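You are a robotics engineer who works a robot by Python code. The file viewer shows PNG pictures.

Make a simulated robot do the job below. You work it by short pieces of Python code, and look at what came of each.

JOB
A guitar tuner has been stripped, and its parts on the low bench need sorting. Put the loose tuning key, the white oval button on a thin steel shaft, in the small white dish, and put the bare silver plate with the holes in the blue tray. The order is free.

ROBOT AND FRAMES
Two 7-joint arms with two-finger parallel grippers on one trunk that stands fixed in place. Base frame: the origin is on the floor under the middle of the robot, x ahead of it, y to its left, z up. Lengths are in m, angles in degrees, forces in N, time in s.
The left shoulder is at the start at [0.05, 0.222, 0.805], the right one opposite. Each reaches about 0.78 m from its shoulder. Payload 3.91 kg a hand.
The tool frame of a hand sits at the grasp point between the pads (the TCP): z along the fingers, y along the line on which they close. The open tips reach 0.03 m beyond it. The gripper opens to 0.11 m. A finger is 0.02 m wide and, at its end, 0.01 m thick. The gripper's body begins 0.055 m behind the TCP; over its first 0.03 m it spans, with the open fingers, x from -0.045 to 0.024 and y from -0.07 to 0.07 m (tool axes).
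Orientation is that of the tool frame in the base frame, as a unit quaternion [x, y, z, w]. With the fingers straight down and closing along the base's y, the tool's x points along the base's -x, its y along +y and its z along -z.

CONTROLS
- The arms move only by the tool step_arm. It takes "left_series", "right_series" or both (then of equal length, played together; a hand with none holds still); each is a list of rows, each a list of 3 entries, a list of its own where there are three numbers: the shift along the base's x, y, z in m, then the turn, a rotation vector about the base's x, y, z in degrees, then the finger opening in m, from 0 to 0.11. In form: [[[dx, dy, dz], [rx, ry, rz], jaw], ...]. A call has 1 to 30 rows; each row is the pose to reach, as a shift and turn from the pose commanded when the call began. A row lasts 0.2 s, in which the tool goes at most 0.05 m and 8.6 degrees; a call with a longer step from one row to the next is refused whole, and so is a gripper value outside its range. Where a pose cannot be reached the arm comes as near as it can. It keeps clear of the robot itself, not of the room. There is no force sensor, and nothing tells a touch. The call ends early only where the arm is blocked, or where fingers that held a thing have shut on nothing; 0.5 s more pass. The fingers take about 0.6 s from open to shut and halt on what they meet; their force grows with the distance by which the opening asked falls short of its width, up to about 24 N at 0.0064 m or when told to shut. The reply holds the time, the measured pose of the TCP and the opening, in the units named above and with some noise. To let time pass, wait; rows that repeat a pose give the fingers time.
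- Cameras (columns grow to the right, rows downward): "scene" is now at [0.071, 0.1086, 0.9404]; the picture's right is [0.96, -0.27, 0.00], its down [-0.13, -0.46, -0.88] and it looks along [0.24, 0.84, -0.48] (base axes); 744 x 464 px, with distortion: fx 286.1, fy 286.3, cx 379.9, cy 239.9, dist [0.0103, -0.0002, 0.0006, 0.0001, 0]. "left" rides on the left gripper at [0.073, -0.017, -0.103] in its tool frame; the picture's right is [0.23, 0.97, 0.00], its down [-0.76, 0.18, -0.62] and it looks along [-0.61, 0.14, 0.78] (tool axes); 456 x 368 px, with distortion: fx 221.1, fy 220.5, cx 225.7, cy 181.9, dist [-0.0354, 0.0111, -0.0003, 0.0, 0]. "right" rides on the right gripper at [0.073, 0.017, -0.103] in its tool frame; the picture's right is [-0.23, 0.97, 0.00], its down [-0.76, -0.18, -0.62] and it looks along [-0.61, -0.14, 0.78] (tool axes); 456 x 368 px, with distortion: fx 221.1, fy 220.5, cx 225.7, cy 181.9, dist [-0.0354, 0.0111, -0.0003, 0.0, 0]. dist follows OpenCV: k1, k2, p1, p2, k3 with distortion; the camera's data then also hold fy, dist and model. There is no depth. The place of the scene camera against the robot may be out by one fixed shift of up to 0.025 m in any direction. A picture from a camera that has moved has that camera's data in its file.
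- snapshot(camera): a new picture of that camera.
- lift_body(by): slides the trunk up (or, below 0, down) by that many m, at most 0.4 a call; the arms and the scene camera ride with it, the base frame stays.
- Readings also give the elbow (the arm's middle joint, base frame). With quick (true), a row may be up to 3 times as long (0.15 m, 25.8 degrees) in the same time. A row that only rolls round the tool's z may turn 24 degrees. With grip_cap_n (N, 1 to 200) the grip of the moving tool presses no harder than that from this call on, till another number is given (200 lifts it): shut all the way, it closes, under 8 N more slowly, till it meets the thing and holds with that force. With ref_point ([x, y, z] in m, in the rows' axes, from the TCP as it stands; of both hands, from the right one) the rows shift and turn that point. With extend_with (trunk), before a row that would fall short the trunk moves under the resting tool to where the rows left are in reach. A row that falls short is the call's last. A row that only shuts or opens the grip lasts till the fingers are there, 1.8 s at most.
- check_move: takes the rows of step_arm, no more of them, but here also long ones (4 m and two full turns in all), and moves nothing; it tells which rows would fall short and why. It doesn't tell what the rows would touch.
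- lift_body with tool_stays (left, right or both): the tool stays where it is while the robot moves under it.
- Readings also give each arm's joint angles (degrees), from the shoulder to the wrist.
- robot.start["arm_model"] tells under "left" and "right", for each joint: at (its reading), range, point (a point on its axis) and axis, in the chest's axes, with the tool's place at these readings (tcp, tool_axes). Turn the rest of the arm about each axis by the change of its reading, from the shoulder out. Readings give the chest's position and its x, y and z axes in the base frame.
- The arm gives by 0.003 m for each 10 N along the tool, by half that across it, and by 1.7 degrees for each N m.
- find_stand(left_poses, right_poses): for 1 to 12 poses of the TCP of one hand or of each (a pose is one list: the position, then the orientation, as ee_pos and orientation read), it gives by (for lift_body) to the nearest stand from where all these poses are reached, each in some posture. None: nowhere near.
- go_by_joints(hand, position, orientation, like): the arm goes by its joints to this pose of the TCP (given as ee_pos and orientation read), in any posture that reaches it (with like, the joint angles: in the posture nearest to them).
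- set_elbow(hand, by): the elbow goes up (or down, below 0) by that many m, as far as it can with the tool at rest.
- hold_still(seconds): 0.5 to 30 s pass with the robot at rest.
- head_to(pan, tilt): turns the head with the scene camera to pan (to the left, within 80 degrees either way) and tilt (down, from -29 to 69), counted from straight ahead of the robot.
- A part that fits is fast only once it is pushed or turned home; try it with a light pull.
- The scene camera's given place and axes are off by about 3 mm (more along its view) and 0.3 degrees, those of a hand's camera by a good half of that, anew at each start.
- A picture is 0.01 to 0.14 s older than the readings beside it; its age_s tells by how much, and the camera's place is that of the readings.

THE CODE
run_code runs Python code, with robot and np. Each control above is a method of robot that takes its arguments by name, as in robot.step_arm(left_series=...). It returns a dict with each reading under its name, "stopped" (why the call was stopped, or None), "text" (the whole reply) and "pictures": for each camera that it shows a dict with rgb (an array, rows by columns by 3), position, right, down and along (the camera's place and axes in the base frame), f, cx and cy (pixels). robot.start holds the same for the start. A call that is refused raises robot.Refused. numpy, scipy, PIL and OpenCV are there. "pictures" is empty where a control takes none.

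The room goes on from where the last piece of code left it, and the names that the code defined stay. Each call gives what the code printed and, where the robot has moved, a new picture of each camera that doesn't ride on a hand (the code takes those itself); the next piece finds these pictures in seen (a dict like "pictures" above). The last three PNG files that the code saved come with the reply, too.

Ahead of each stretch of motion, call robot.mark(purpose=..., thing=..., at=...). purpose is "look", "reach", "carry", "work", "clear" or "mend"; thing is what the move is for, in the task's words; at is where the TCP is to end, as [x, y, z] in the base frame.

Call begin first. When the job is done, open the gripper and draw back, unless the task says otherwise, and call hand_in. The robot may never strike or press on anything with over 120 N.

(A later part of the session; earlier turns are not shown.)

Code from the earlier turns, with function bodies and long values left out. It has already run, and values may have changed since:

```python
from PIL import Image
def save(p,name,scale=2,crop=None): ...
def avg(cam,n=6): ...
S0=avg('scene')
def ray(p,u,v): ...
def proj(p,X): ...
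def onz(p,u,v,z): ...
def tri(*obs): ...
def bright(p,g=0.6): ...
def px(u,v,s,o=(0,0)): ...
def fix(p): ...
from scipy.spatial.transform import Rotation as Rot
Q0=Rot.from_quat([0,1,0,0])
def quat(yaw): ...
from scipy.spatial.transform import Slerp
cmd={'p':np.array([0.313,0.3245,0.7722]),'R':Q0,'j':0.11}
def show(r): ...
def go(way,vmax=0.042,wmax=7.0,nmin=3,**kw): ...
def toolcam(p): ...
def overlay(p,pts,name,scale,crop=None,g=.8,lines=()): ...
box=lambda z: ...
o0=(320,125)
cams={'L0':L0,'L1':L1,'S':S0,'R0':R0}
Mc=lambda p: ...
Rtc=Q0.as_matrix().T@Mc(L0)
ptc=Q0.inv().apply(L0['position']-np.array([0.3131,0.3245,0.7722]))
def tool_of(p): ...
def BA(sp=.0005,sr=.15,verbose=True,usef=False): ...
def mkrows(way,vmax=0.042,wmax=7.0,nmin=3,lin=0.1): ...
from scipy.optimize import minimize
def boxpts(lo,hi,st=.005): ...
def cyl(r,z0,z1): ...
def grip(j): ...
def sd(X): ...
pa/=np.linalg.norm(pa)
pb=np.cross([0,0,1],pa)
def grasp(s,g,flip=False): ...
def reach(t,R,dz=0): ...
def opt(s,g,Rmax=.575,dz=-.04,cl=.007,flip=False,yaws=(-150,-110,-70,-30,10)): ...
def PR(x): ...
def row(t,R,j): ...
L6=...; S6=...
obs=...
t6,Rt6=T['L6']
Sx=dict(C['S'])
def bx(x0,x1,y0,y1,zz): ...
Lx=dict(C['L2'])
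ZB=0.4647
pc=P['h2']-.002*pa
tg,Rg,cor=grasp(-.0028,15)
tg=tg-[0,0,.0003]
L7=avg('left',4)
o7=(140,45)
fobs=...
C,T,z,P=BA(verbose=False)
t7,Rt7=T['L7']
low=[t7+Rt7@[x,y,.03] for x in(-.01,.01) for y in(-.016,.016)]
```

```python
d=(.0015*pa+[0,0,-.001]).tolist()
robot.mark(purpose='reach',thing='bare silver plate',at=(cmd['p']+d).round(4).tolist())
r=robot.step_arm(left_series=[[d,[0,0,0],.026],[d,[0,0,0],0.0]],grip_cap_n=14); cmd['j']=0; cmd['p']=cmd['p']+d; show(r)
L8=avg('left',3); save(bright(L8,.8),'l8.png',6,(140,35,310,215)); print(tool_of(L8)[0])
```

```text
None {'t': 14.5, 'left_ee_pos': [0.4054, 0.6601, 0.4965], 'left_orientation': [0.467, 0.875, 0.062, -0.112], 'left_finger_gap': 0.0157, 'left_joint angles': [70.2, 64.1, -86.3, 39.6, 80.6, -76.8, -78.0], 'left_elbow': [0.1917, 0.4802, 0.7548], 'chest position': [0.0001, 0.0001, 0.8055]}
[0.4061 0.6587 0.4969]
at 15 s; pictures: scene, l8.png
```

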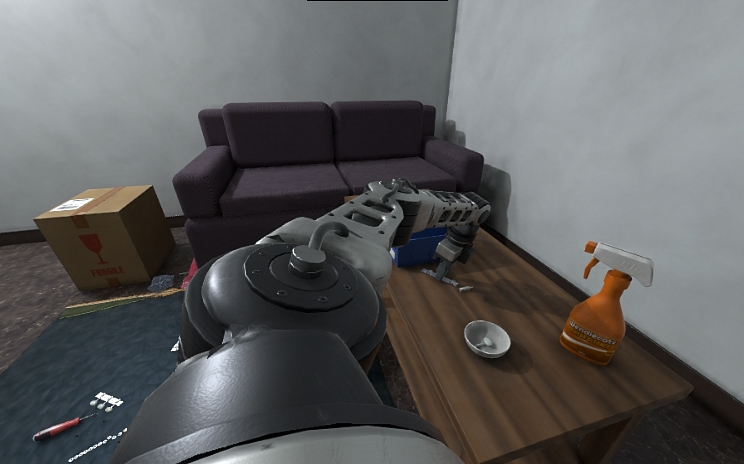

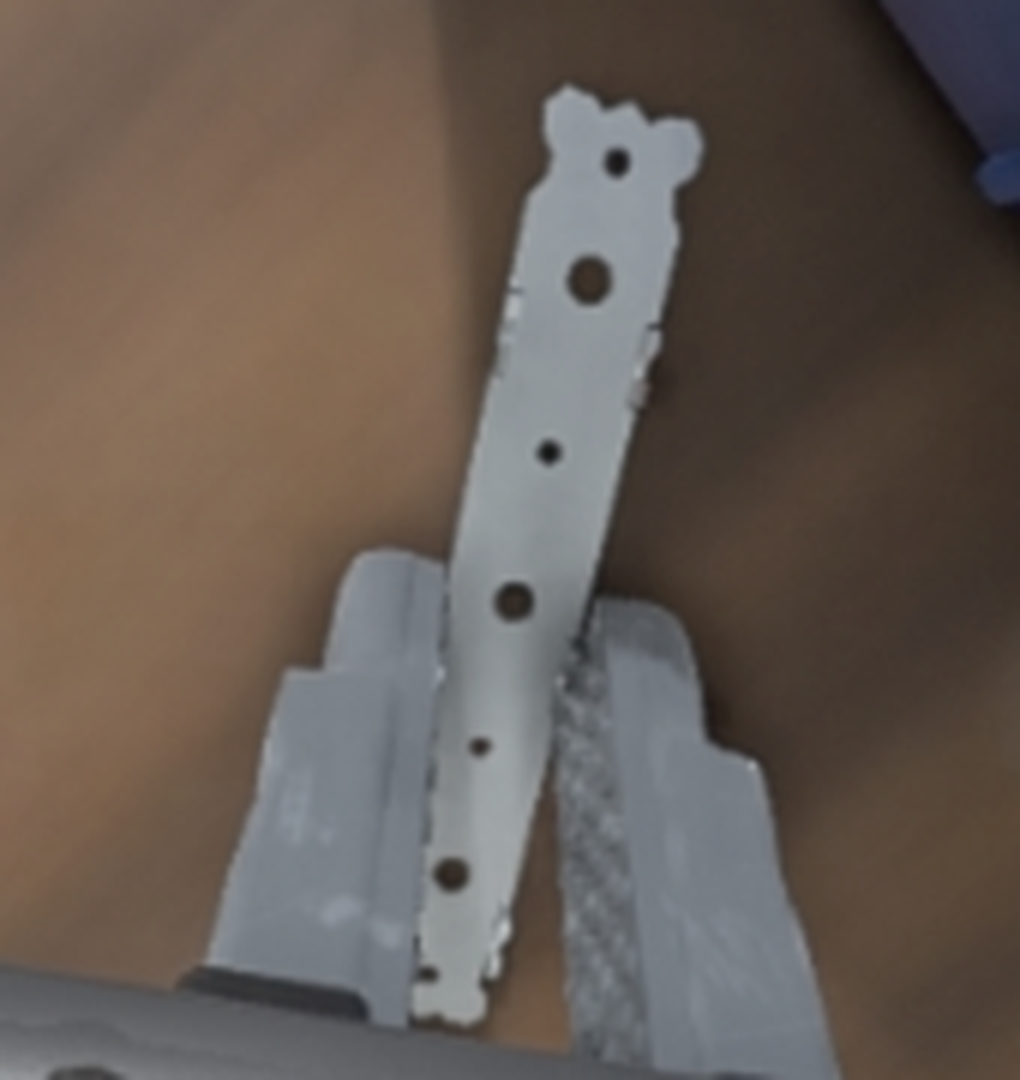

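```python
ZB=0.4643; FL=0.468
walls=[([.301,.735,ZB],[.533,.741,.553]),([.301,.876,ZB],[.533,.883,.553]),([.301,.735,ZB],[.309,.883,.517]),([.522,.735,ZB],[.533,.883,.553])]
def grip(j):
    h=j/2
    return np.concatenate([boxpts([-.025,-.057,-.1],[.025,.057,-.055]),boxpts([-.045,-.025,-.1],[-.025,.025,-.062]),cyl(.04,-.2,-.1),boxpts([.055,-.037,-.135],[.097,.003,-.09]),
      boxpts([-.01,h,.01],[.01,h+.01,.03]),boxpts([-.01,-h-.01,.01],[.01,-h,.03]),boxpts([-.012,h,-.055],[.012,h+.016,.01]),boxpts([-.012,-h-.016,-.055],[.012,-h,.01])])
G=grip(.026)
o=opt(-.0028,15,.578,-.04,yaws=(-100,-90,-80))
t2,R2=PR(o[0][1])
plate=np.array([cor[0]*(1-a)*(1-b)+cor[1]*(1-a)*b+cor[2]*a*(1-b)+cor[3]*a*b for a in np.linspace(0,1,23) for b in (0,1)])
sl=Slerp([0,1],Rot.concatenate([Rg,R2]))
way=[([.402,.659,.54],sl(.1),0),([.385,.668,.60],sl(.45),0),([.362,.735,.62],sl(.8),0),([t2[0],t2[1],.585],R2,0)]
rows=mkrows(way,vmax=.033)
def clear(rows,j=.016,pl=True):
    prev=[[0,0,0],[0,0,0]]; out=[]; g=grip(j)
    for r_ in rows:
        m=[]
        for a in (.33,.66,1):
            t=cmd['p']+np.array(prev[0])*(1-a)+a*np.array(r_[0]); R=Rot.from_rotvec(np.array(prev[1])*(1-a)+a*np.array(r_[1]),degrees=True)*cmd['R']
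            m.append([sd(R.apply(g)+t).min(),sd(R.apply(plate)+t).min(),-reach(t,R)])
        out.append(np.min(m,0)); prev=r_
    return np.array(out)
cl=clear(rows); print(cl.T.round(3)); c=robot.check_move(left_series=rows)['text']; print(c)
if cl[:,:2].min()>.012 and c.startswith('every'):
    robot.mark(purpose='carry',thing='bare silver plate',at=t2.round(4).tolist())
    r=go(way,vmax=.033)
    L9=avg('left',4); save(bright(L9,.8),'l9.png',3); print(tool_of(L9)[0])
```

```text
s -0.0028 g 15 reach at grasp 0.565 0.557 clear 0.036
     2.06 [  0.345   0.79    0.517  22.063  -2.464 -90.399] [11. 11. 25. 24.]
     2.06 [  0.345   0.79    0.517  22.043  -2.497 -90.36 ] [11. 11. 25. 24.]
     2.11 [  0.346   0.793   0.519  18.337 -10.883 -81.74 ] [20. 16. 23. 20.]
[[ 0.035  0.039  0.051  0.049  0.047  0.041  0.036  0.032  0.032  0.039
   0.041]
 [ 0.016  0.016  0.015  0.009  0.006  0.022  0.032  0.028  0.014  0.003
   0.005]
 [-0.564 -0.561 -0.554 -0.544 -0.531 -0.525 -0.54  -0.552 -0.563 -0.571
  -0.575]]
every row is in reach
at 15 s; pictures: scene
```

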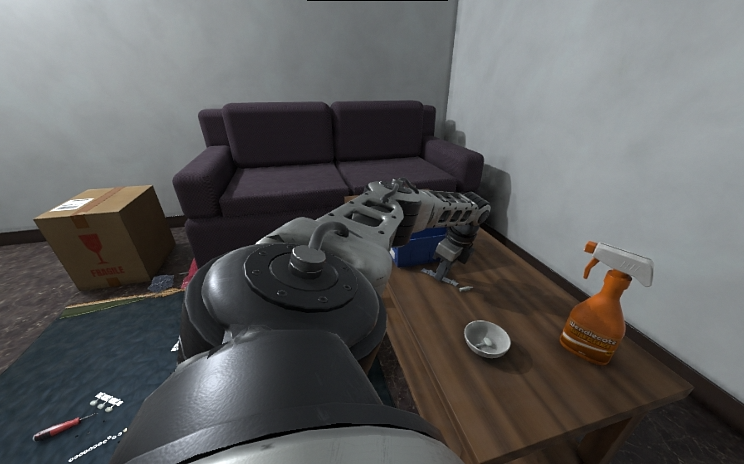

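```python
t2,R2=PR([.346,.793,.518,20,-6.5,-87])
sl=Slerp([0,1],Rot.concatenate([Rg,R2]))
way=[([.401,.656,.54],sl(.1),0),([.385,.658,.602],sl(.4),0),([.362,.73,.622],sl(.8),0),([t2[0],t2[1],.603],R2,0)]
rows=mkrows(way,vmax=.033)
cl=clear(rows); print(cl.T.round(3)); c=robot.check_move(left_series=rows)['text']; print(c)
if cl[:,:2].min()>.012 and c.startswith('every'):
    robot.mark(purpose='carry',thing='bare silver plate',at=t2.round(4).tolist())
    r=go(way,vmax=.033)
    L9=avg('left',4); save(bright(L9,.8),'l9.png',3); print(tool_of(L9)[0])
```

```text
[[ 0.035  0.039  0.05   0.054  0.054  0.055  0.044  0.036  0.034  0.036
   0.044  0.052]
 [ 0.016  0.017  0.018  0.016  0.014  0.019  0.029  0.035  0.031  0.023
   0.017  0.016]
 [-0.564 -0.56  -0.553 -0.543 -0.53  -0.517 -0.522 -0.538 -0.55  -0.562
  -0.572 -0.576]]
every row is in reach
None {'t': 17.4, 'left_ee_pos': [0.3458, 0.7933, 0.6016], 'left_orientation': [0.677, 0.714, 0.163, -0.078], 'left_finger_gap': 0.0157, 'left_joint angles': [80.4, 75.3, -81.5, 28.5, 80.1, -68.7, -131.9], 'left_elbow': [0.1451, 0.504, 0.791], 'chest position': [0.0002, 0.0003, 0.8059]}
[0.3431 0.7945 0.6023]
at 17 s; pictures: scene, l9.png
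```

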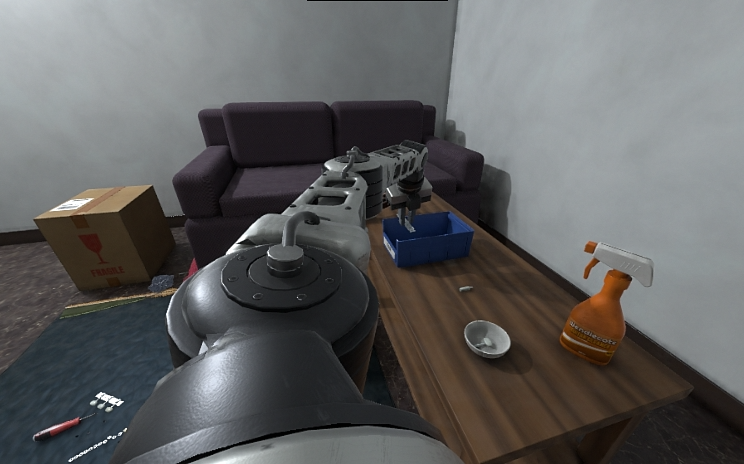

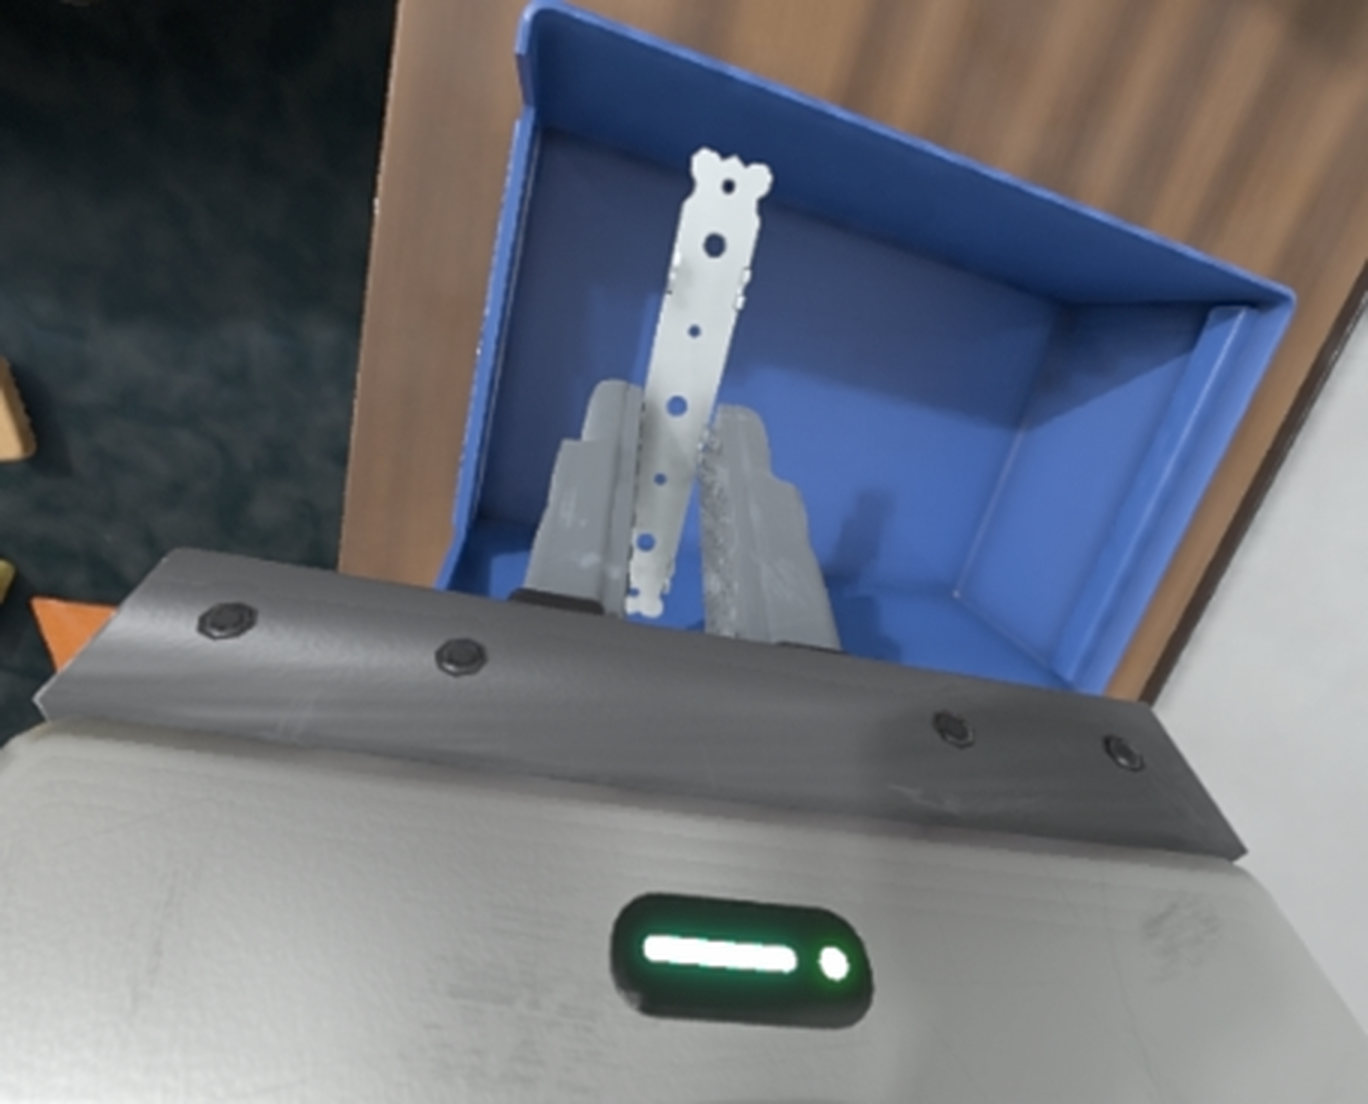

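```python
def mount(p,m=np.array([-0.001,0,-0.0017,-0.1177,-0.0408,-0.0559])):
    q=dict(p); t,Rt=tool_of(p); M=Rt@Rot.from_rotvec(m[3:],degrees=True).as_matrix()@Rtc
    q['position']=t+Rt@(ptc+m[:3]); q['right'],q['down'],q['along']=M.T; return q
L9b=avg('left',4); print(tool_of(L9b)[0])
M9=mount(L9b)
print('floor',[onz(M9,*px(u,v,3),FL)[:2] for u,v in [(543,125),(1062,303),(957,595),(478,517)]])
print('top',[onz(M9,*px(u,v,3),.552)[:2] for u,v in [(526,5),(1298,292),(1103,692),(900,140),(900,132),(520,45)]])
for zz in (.505,.51,.515): print('front',[onz(M9,*px(u,v,3),zz)[:2] for u,v in [(531,108),(466,530)]])
rect=lambda zz:[[.301,.735,zz],[.533,.735,zz],[.533,.883,zz],[.301,.883,zz],[.301,.735,zz]]
overlay(M9,[],'l9.png',4,(130,0,456,260),lines=[rect(.553),[[.309,.741,.517],[.309,.876,.517]],[[.309,.741,FL],[.522,.741,FL],[.522,.876,FL],[.309,.876,FL],[.309,.741,FL]]])
S9=avg('scene'); Sx=dict(C['S']); Sx['rgb']=S9['rgb']
overlay(Sx,R2.apply(cor)+cmd['p'],'s9.png',10,(370,165,485,275),lines=[rect(.553)])
```

```text
[0.3431 0.7945 0.6023]
floor [array([0.3045, 0.879 ]), array([0.5207, 0.8779]), array([0.527, 0.743]), array([0.305 , 0.7414])]
top [array([0.2991, 0.8822]), array([0.531 , 0.8853]), array([0.5331, 0.7431]), array([0.3891, 0.8835]), array([0.3885, 0.8851]), array([0.2992, 0.8748])]
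front [array([0.3015, 0.8744]), array([0.3028, 0.7486])]
front [array([0.3017, 0.8733]), array([0.303 , 0.7504])]
front [array([0.3019, 0.8722]), array([0.3031, 0.7522])]
at 17 s; pictures: l9.png, s9.png
```

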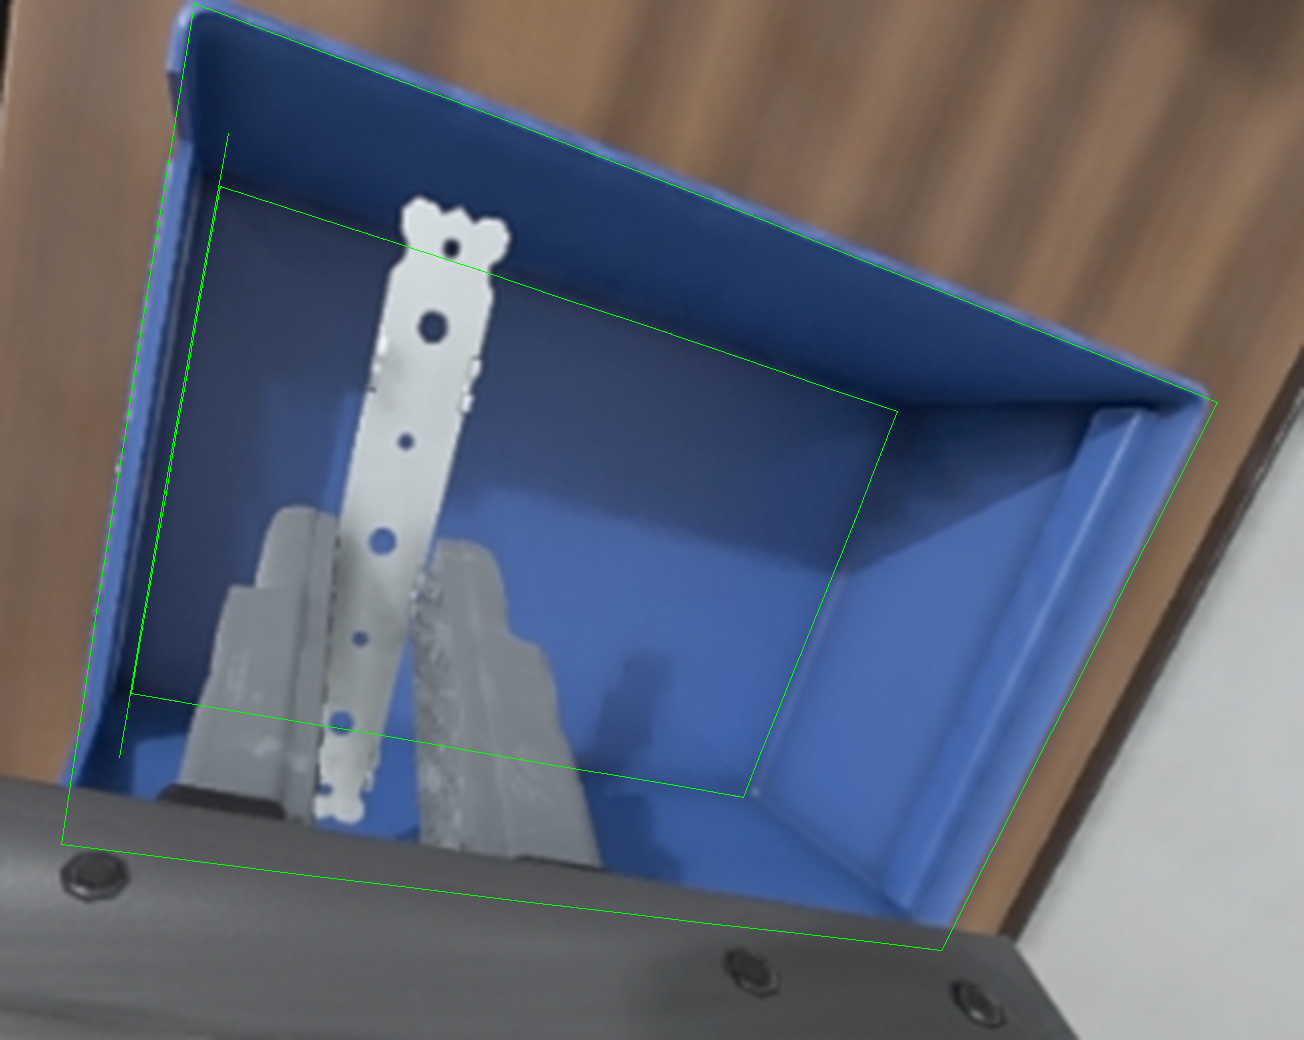

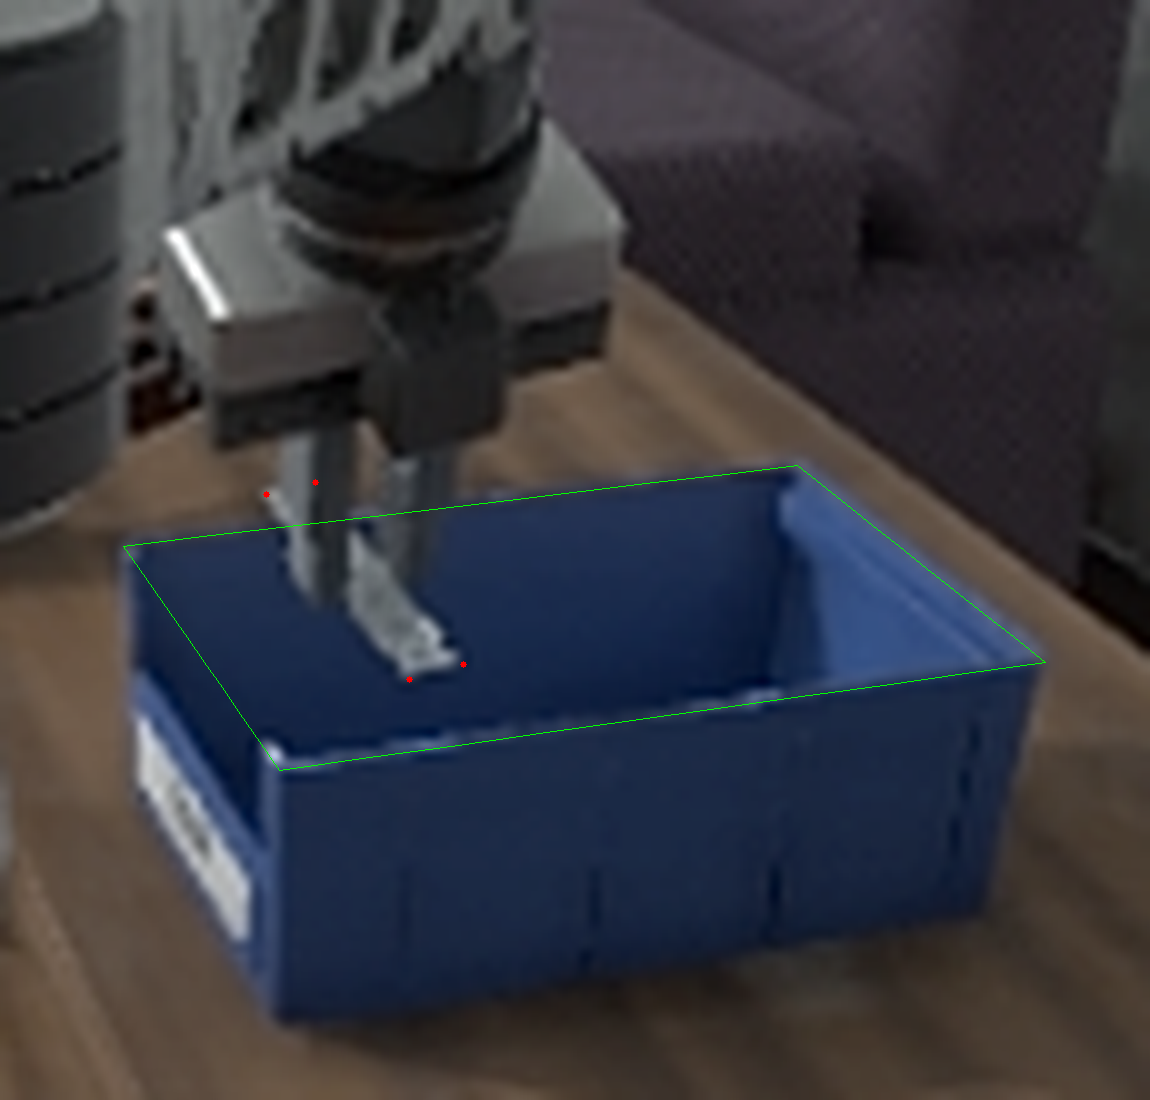

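```python
walls=[([.299,.734,ZB],[.533,.740,.554]),([.299,.878,ZB],[.533,.885,.554]),([.299,.735,ZB],[.305,.883,.515]),([.515,.735,ZB],[.533,.883,.554]),
([.299,.735,ZB],[.304,.749,.554]),([.299,.871,ZB],[.304,.883,.554])]
def grip(j):
    h=j/2
    return np.concatenate([boxpts([-.0245,-.057,-.1],[.0245,.057,-.055],.003),boxpts([-.045,-.02,-.1],[-.025,.02,-.061],.003),cyl(.04,-.2,-.1),boxpts([.055,-.037,-.135],[.097,.003,-.09]),
      boxpts([-.01,h,.01],[.01,h+.01,.03]),boxpts([-.01,-h-.01,.01],[.01,-h,.03]),boxpts([-.012,h,-.055],[.012,h+.016,.01]),boxpts([-.012,-h-.016,-.055],[.012,-h,.01])])
G=grip(.024)
def opt2(Rmax,dz,cl,y):
    pose=lambda x:(x[:3]/100,Rot.from_rotvec([x[3]*10,x[4]*10,0],degrees=True)*Rot.from_euler('z',x[5]*10,degrees=True)*Q0)
    def obj(x):
        t,R=pose(x); c=R.apply(cor)+t; return 100*(.85*c[:,2].mean()+.15*c[:,2].max()-FL)
    def con(x):
        t,R=pose(x); c=R.apply(cor)+t; X=R.apply(G)+t
        return 100*np.r_[sd(X)-cl,X[:,2].min()-FL-.003,c[:,2]-FL-.002,c[:,0]-.305-cl,c[:,1]-.742-cl,.877-cl-c[:,1],Rmax-reach(t,R,dz)]
    f=minimize(obj,[34.5,79.3,52,2,-.6,y/10],constraints={'type':'ineq','fun':con},method='SLSQP',options={'maxiter':80})
    t,R=pose(f.x); c=R.apply(cor)+t
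    rows=mkrows([(t,R,0)],vmax=.018)
    print(Rmax,cl,(f.x*[.01,.01,.01,10,10,10]).round(4),((c[:,2]-FL)*1000).round(),con(f.x).min().round(3),'reach0',round(reach(t,R),4),clear(rows).min(0).round(4),robot.check_move(left_series=rows)['text'][:60])
    return t,R
for Rm_ in (.574,.578):
    for y in (-100,-90,-80): opt2(Rm_,-.04,.006,y)
```

```text
0.574 0.006 [  0.3403   0.7889   0.5181  21.7195  -3.2097 -98.1506] [12. 12. 26. 26.] -0.0 reach0 0.5803 [ 0.006   0.008  -0.5803] every row is in reach
0.574 0.006 [  0.3403   0.7889   0.5181  21.7111  -3.2248 -98.1211] [12. 12. 26. 26.] -0.0 reach0 0.5803 [ 0.006   0.008  -0.5803] every row is in reach
0.574 0.006 [  0.3403   0.7889   0.5181  21.7178  -3.2128 -98.1445] [12. 12. 26. 26.] 0.0 reach0 0.5803 [ 0.006   0.008  -0.5803] every row is in reach
0.578 0.006 [   0.3406    0.7897    0.5176   20.4337   -3.2964 -100.3648] [13. 13. 24. 24.] -0.0 reach0 0.5842 [ 0.006   0.008  -0.5842] every row is in reach
0.578 0.006 [  0.34     0.7894   0.5172  20.8292  -2.3578 -96.1689] [12. 12. 24. 24.] -0.0 reach0 0.5843 [ 0.006   0.008  -0.5843] every row is in reach
0.578 0.006 [    0.4405     0.8061     0.4643   115.2442  -454.6312 -1872.9715] [13. -2. 17.  2.] -10.961 reach0 0.7073 [-0.003   0.0071 -0.7073] left hand would fall short: row 10, 11, 12, 13, 14, 15, 16,
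at 17 s; pictures: scene
```

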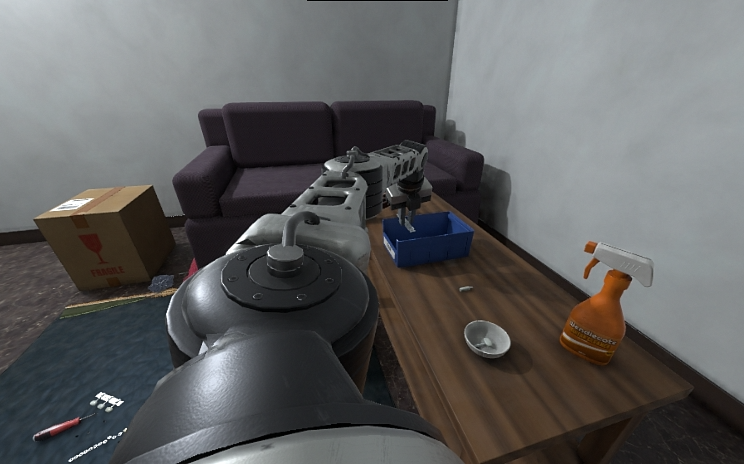

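```python
t3,R3=PR([.3415,.7898,.5172,22,-3.8,-95])
way=[(t3,R3,0)]; rows=mkrows(way,vmax=.018)
print(clear(rows,.024).T.round(4),(R3.apply(cor)+t3),robot.check_move(left_series=rows)['text'])
robot.mark(purpose='carry',thing='bare silver plate',at=t3.round(4).tolist())
r=go(way,vmax=.018)
L10=avg('left',3); save(bright(L10,.8),'l10.png',3); print(tool_of(L10)[0],R3.as_quat())
S10=avg('scene',4); save(bright(S10,.7),'s10.png',9,(370,165,485,275))
```

```text
[[ 0.0461  0.0379  0.0228  0.0141  0.0086  0.0038]
 [ 0.0122  0.011   0.0103  0.0097  0.0093  0.0091]
 [-0.576  -0.576  -0.5766 -0.578  -0.5795 -0.5803]] [[0.3469 0.7491 0.4796]
 [0.331  0.7506 0.479 ]
 [0.3567 0.8578 0.4934]
 [0.3408 0.8593 0.4929]] every row is in reach
None {'t': 19.0, 'left_ee_pos': [0.341, 0.7896, 0.5169], 'left_orientation': [0.725, 0.662, 0.152, -0.118], 'left_finger_gap': 0.0157, 'left_joint angles': [64.5, 70.9, -81.3, 24.8, 87.0, -57.9, -137.7], 'left_elbow': [0.1536, 0.4963, 0.7571], 'chest position': [0.0002, 0.0003, 0.8059]}
[0.3396 0.7909 0.5176] [ 0.7233  0.6628  0.1532 -0.1184]
at 19 s; pictures: scene, l10.png, s10.png
```

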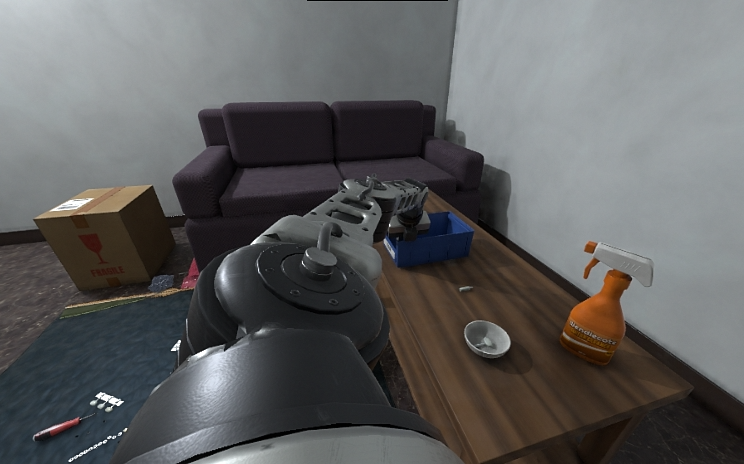

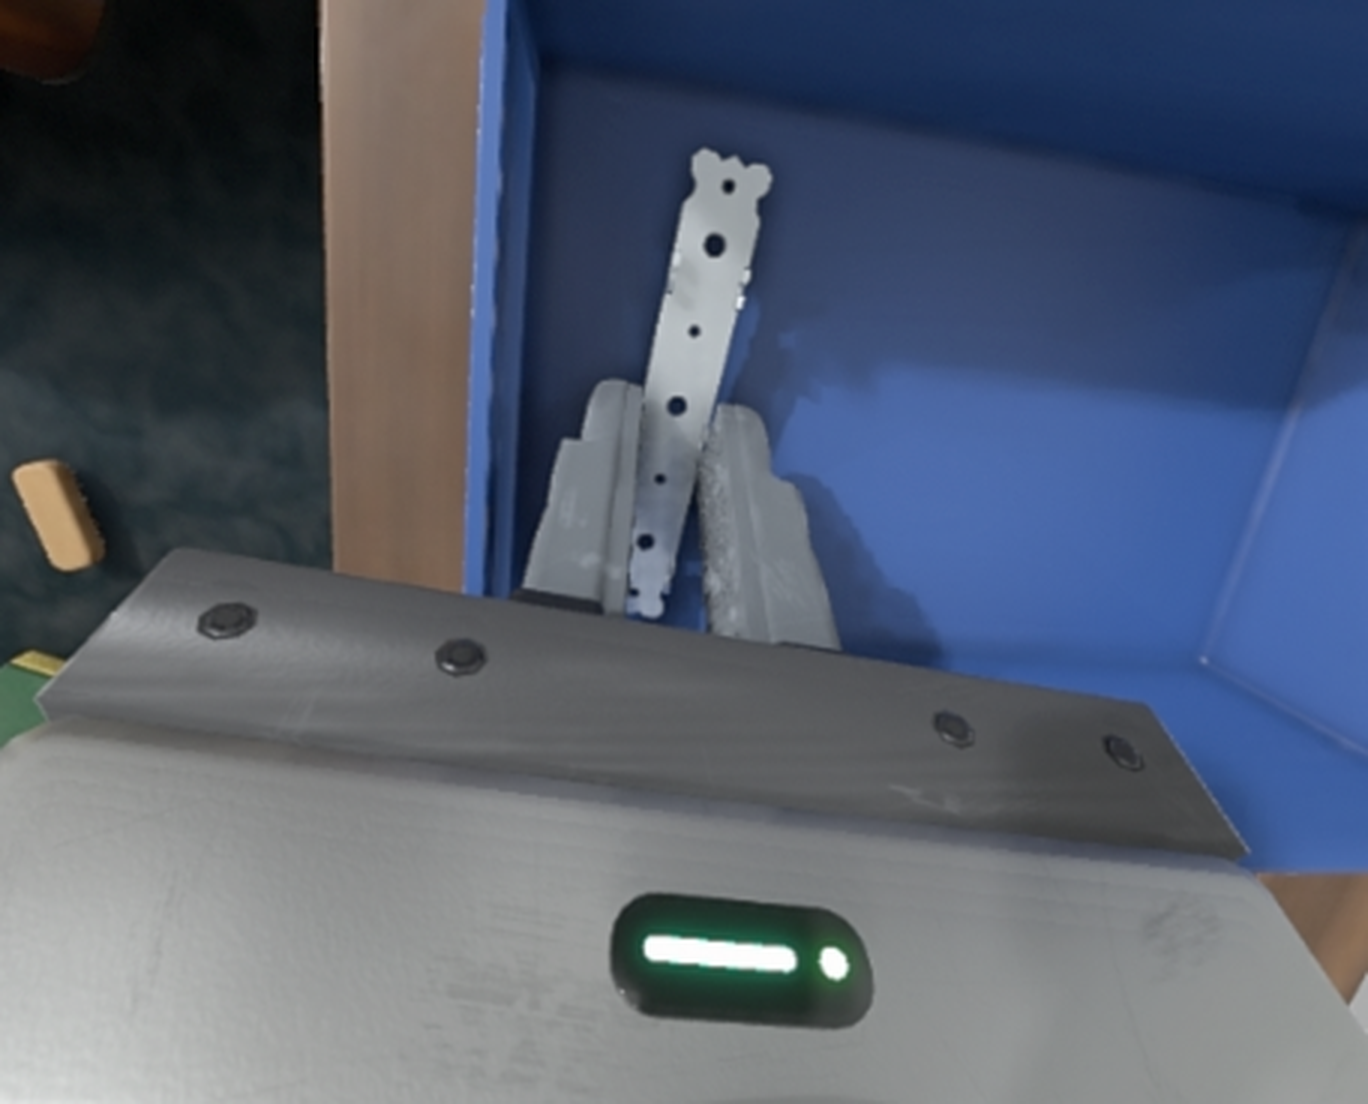

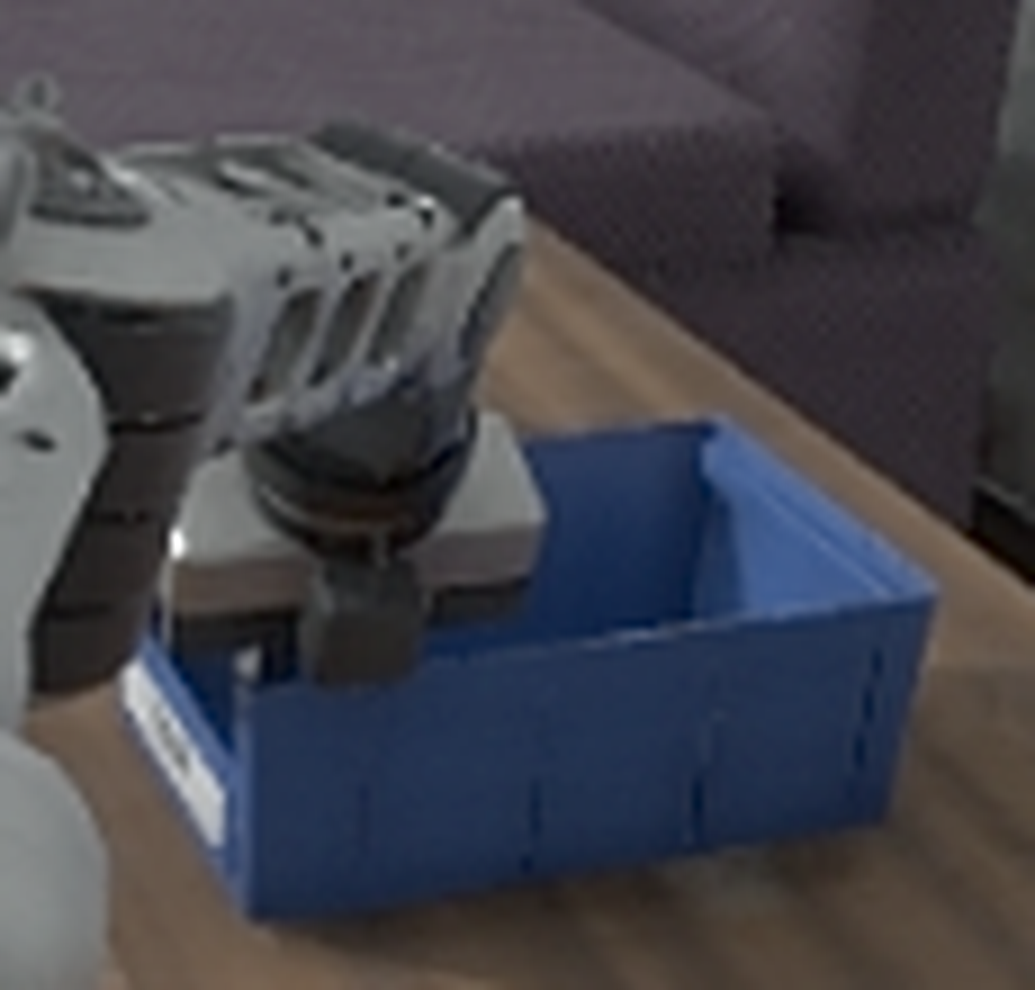

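```python
end=[.34,.755,.655]
robot.mark(purpose='clear',thing='bare silver plate',at=end)
r=robot.step_arm(left_series=[[[0,0,0],[0,0,0],0.026]]); cmd['j']=.026; show(r)
L11=avg('left',2); save(bright(L11,.8),'l11.png',2)
way=[([.3415,.785,.59],R3,.032),(end,R3,.09)]; rows=mkrows(way,vmax=.033)
print(clear(rows,.032)[:,0],robot.check_move(left_series=rows)['text'])
if r['left_finger_gap']>.022:
    r=go(way,vmax=.033)
    L12=avg('left',3); save(bright(L12,.8),'l12.png',3)
    S12=avg('scene',4)
    a=np.hstack([bright(S0,.8)['rgb'][170:400,360:670],bright(S12,.8)['rgb'][170:400,360:670]])
    Image.fromarray(a).resize((a.shape[1]*3,a.shape[0]*3),Image.LANCZOS).save('cmp.png')
```

```text
None {'t': 19.5, 'left_ee_pos': [0.3411, 0.7896, 0.5168], 'left_orientation': [0.725, 0.662, 0.152, -0.118], 'left_finger_gap': 0.0257, 'left_joint angles': [64.5, 70.9, -81.3, 24.8, 86.9, -57.9, -137.7], 'left_elbow': [0.1536, 0.4963, 0.7571], 'chest position': [0.0002, 0.0003, 0.8059]}
[0.0038 0.0098 0.0232 0.0416 0.0513 0.0645] every row is in reach
None {'t': 21.1, 'left_ee_pos': [0.3394, 0.7554, 0.6552], 'left_orientation': [0.724, 0.662, 0.154, -0.12], 'left_finger_gap': 0.0896, 'left_joint angles': [82.5, 85.5, -75.3, 54.2, 68.3, -80.7, -126.2], 'left_elbow': [0.0938, 0.5203, 0.8042], 'chest position': [0.0002, 0.0003, 0.8059]}
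at 21 s; pictures: scene, l11.png, l12.png, cmp.png
```

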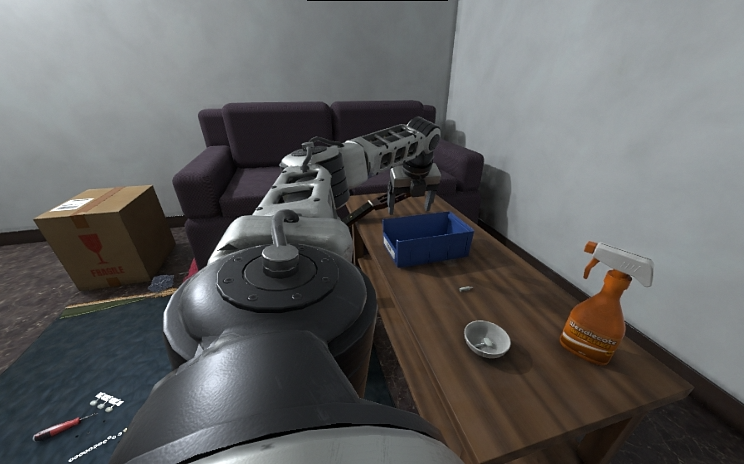

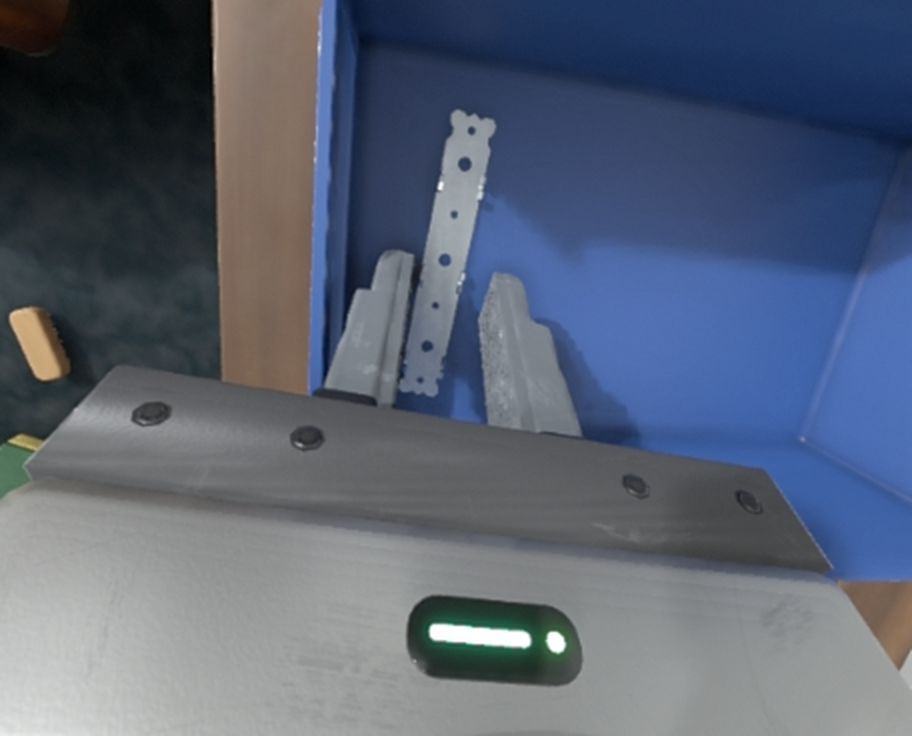

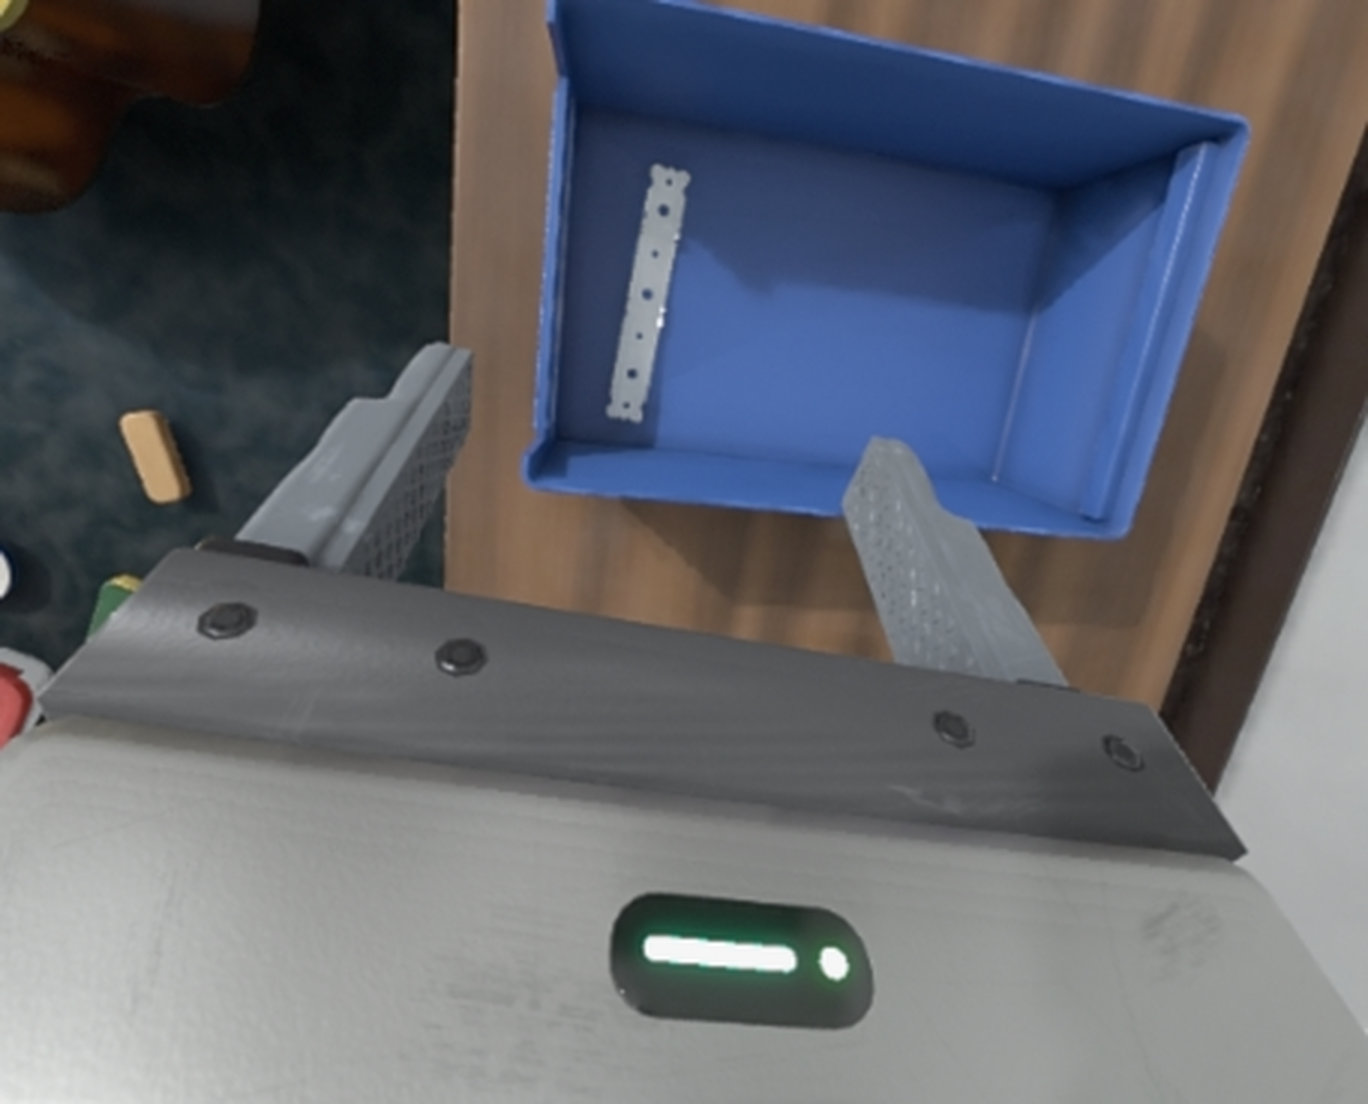

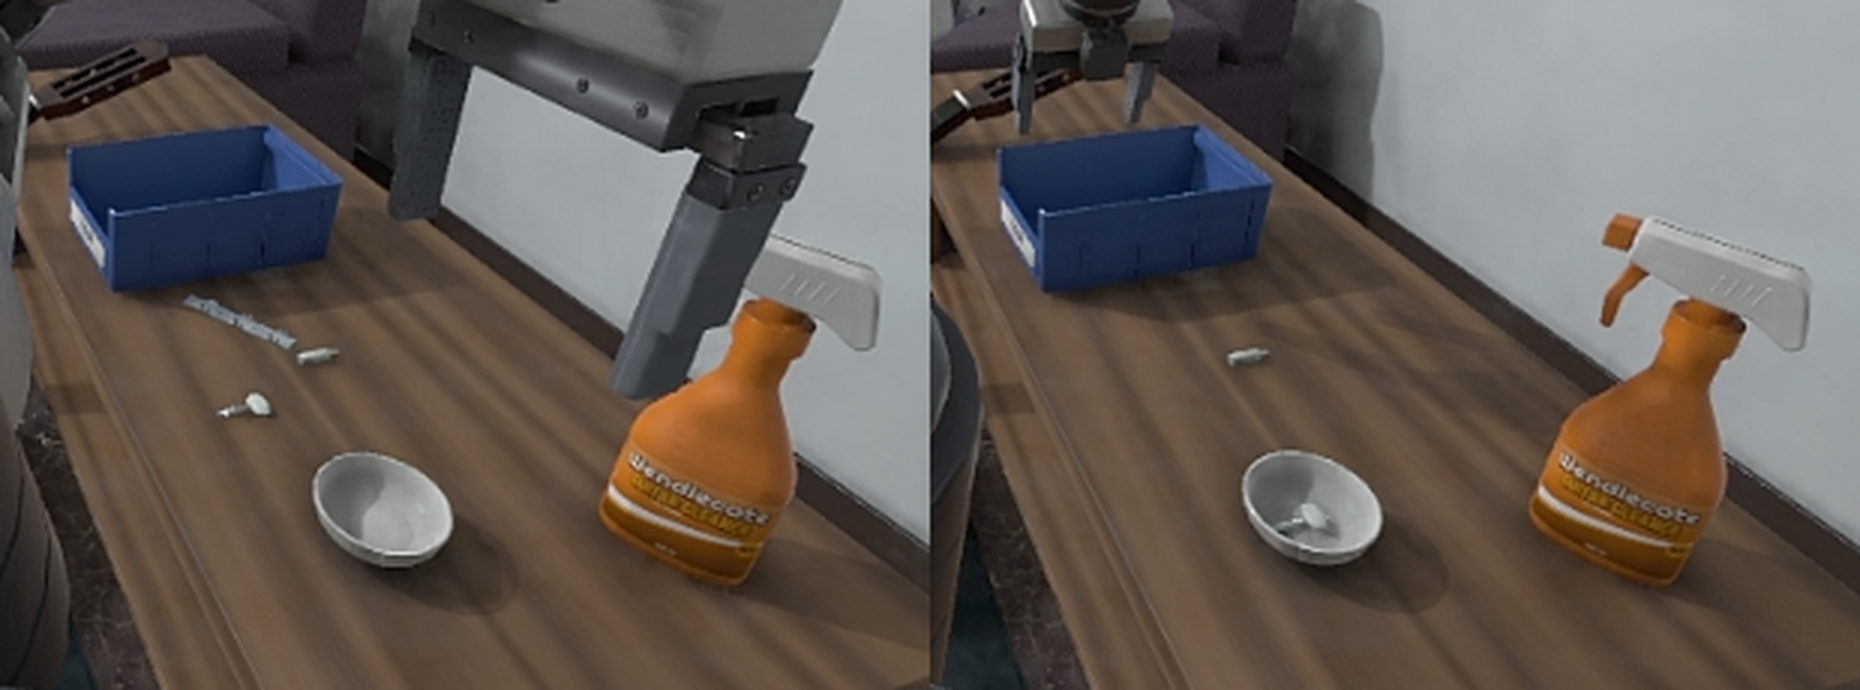

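Request:
hand_in()

```text
Handed in.
```

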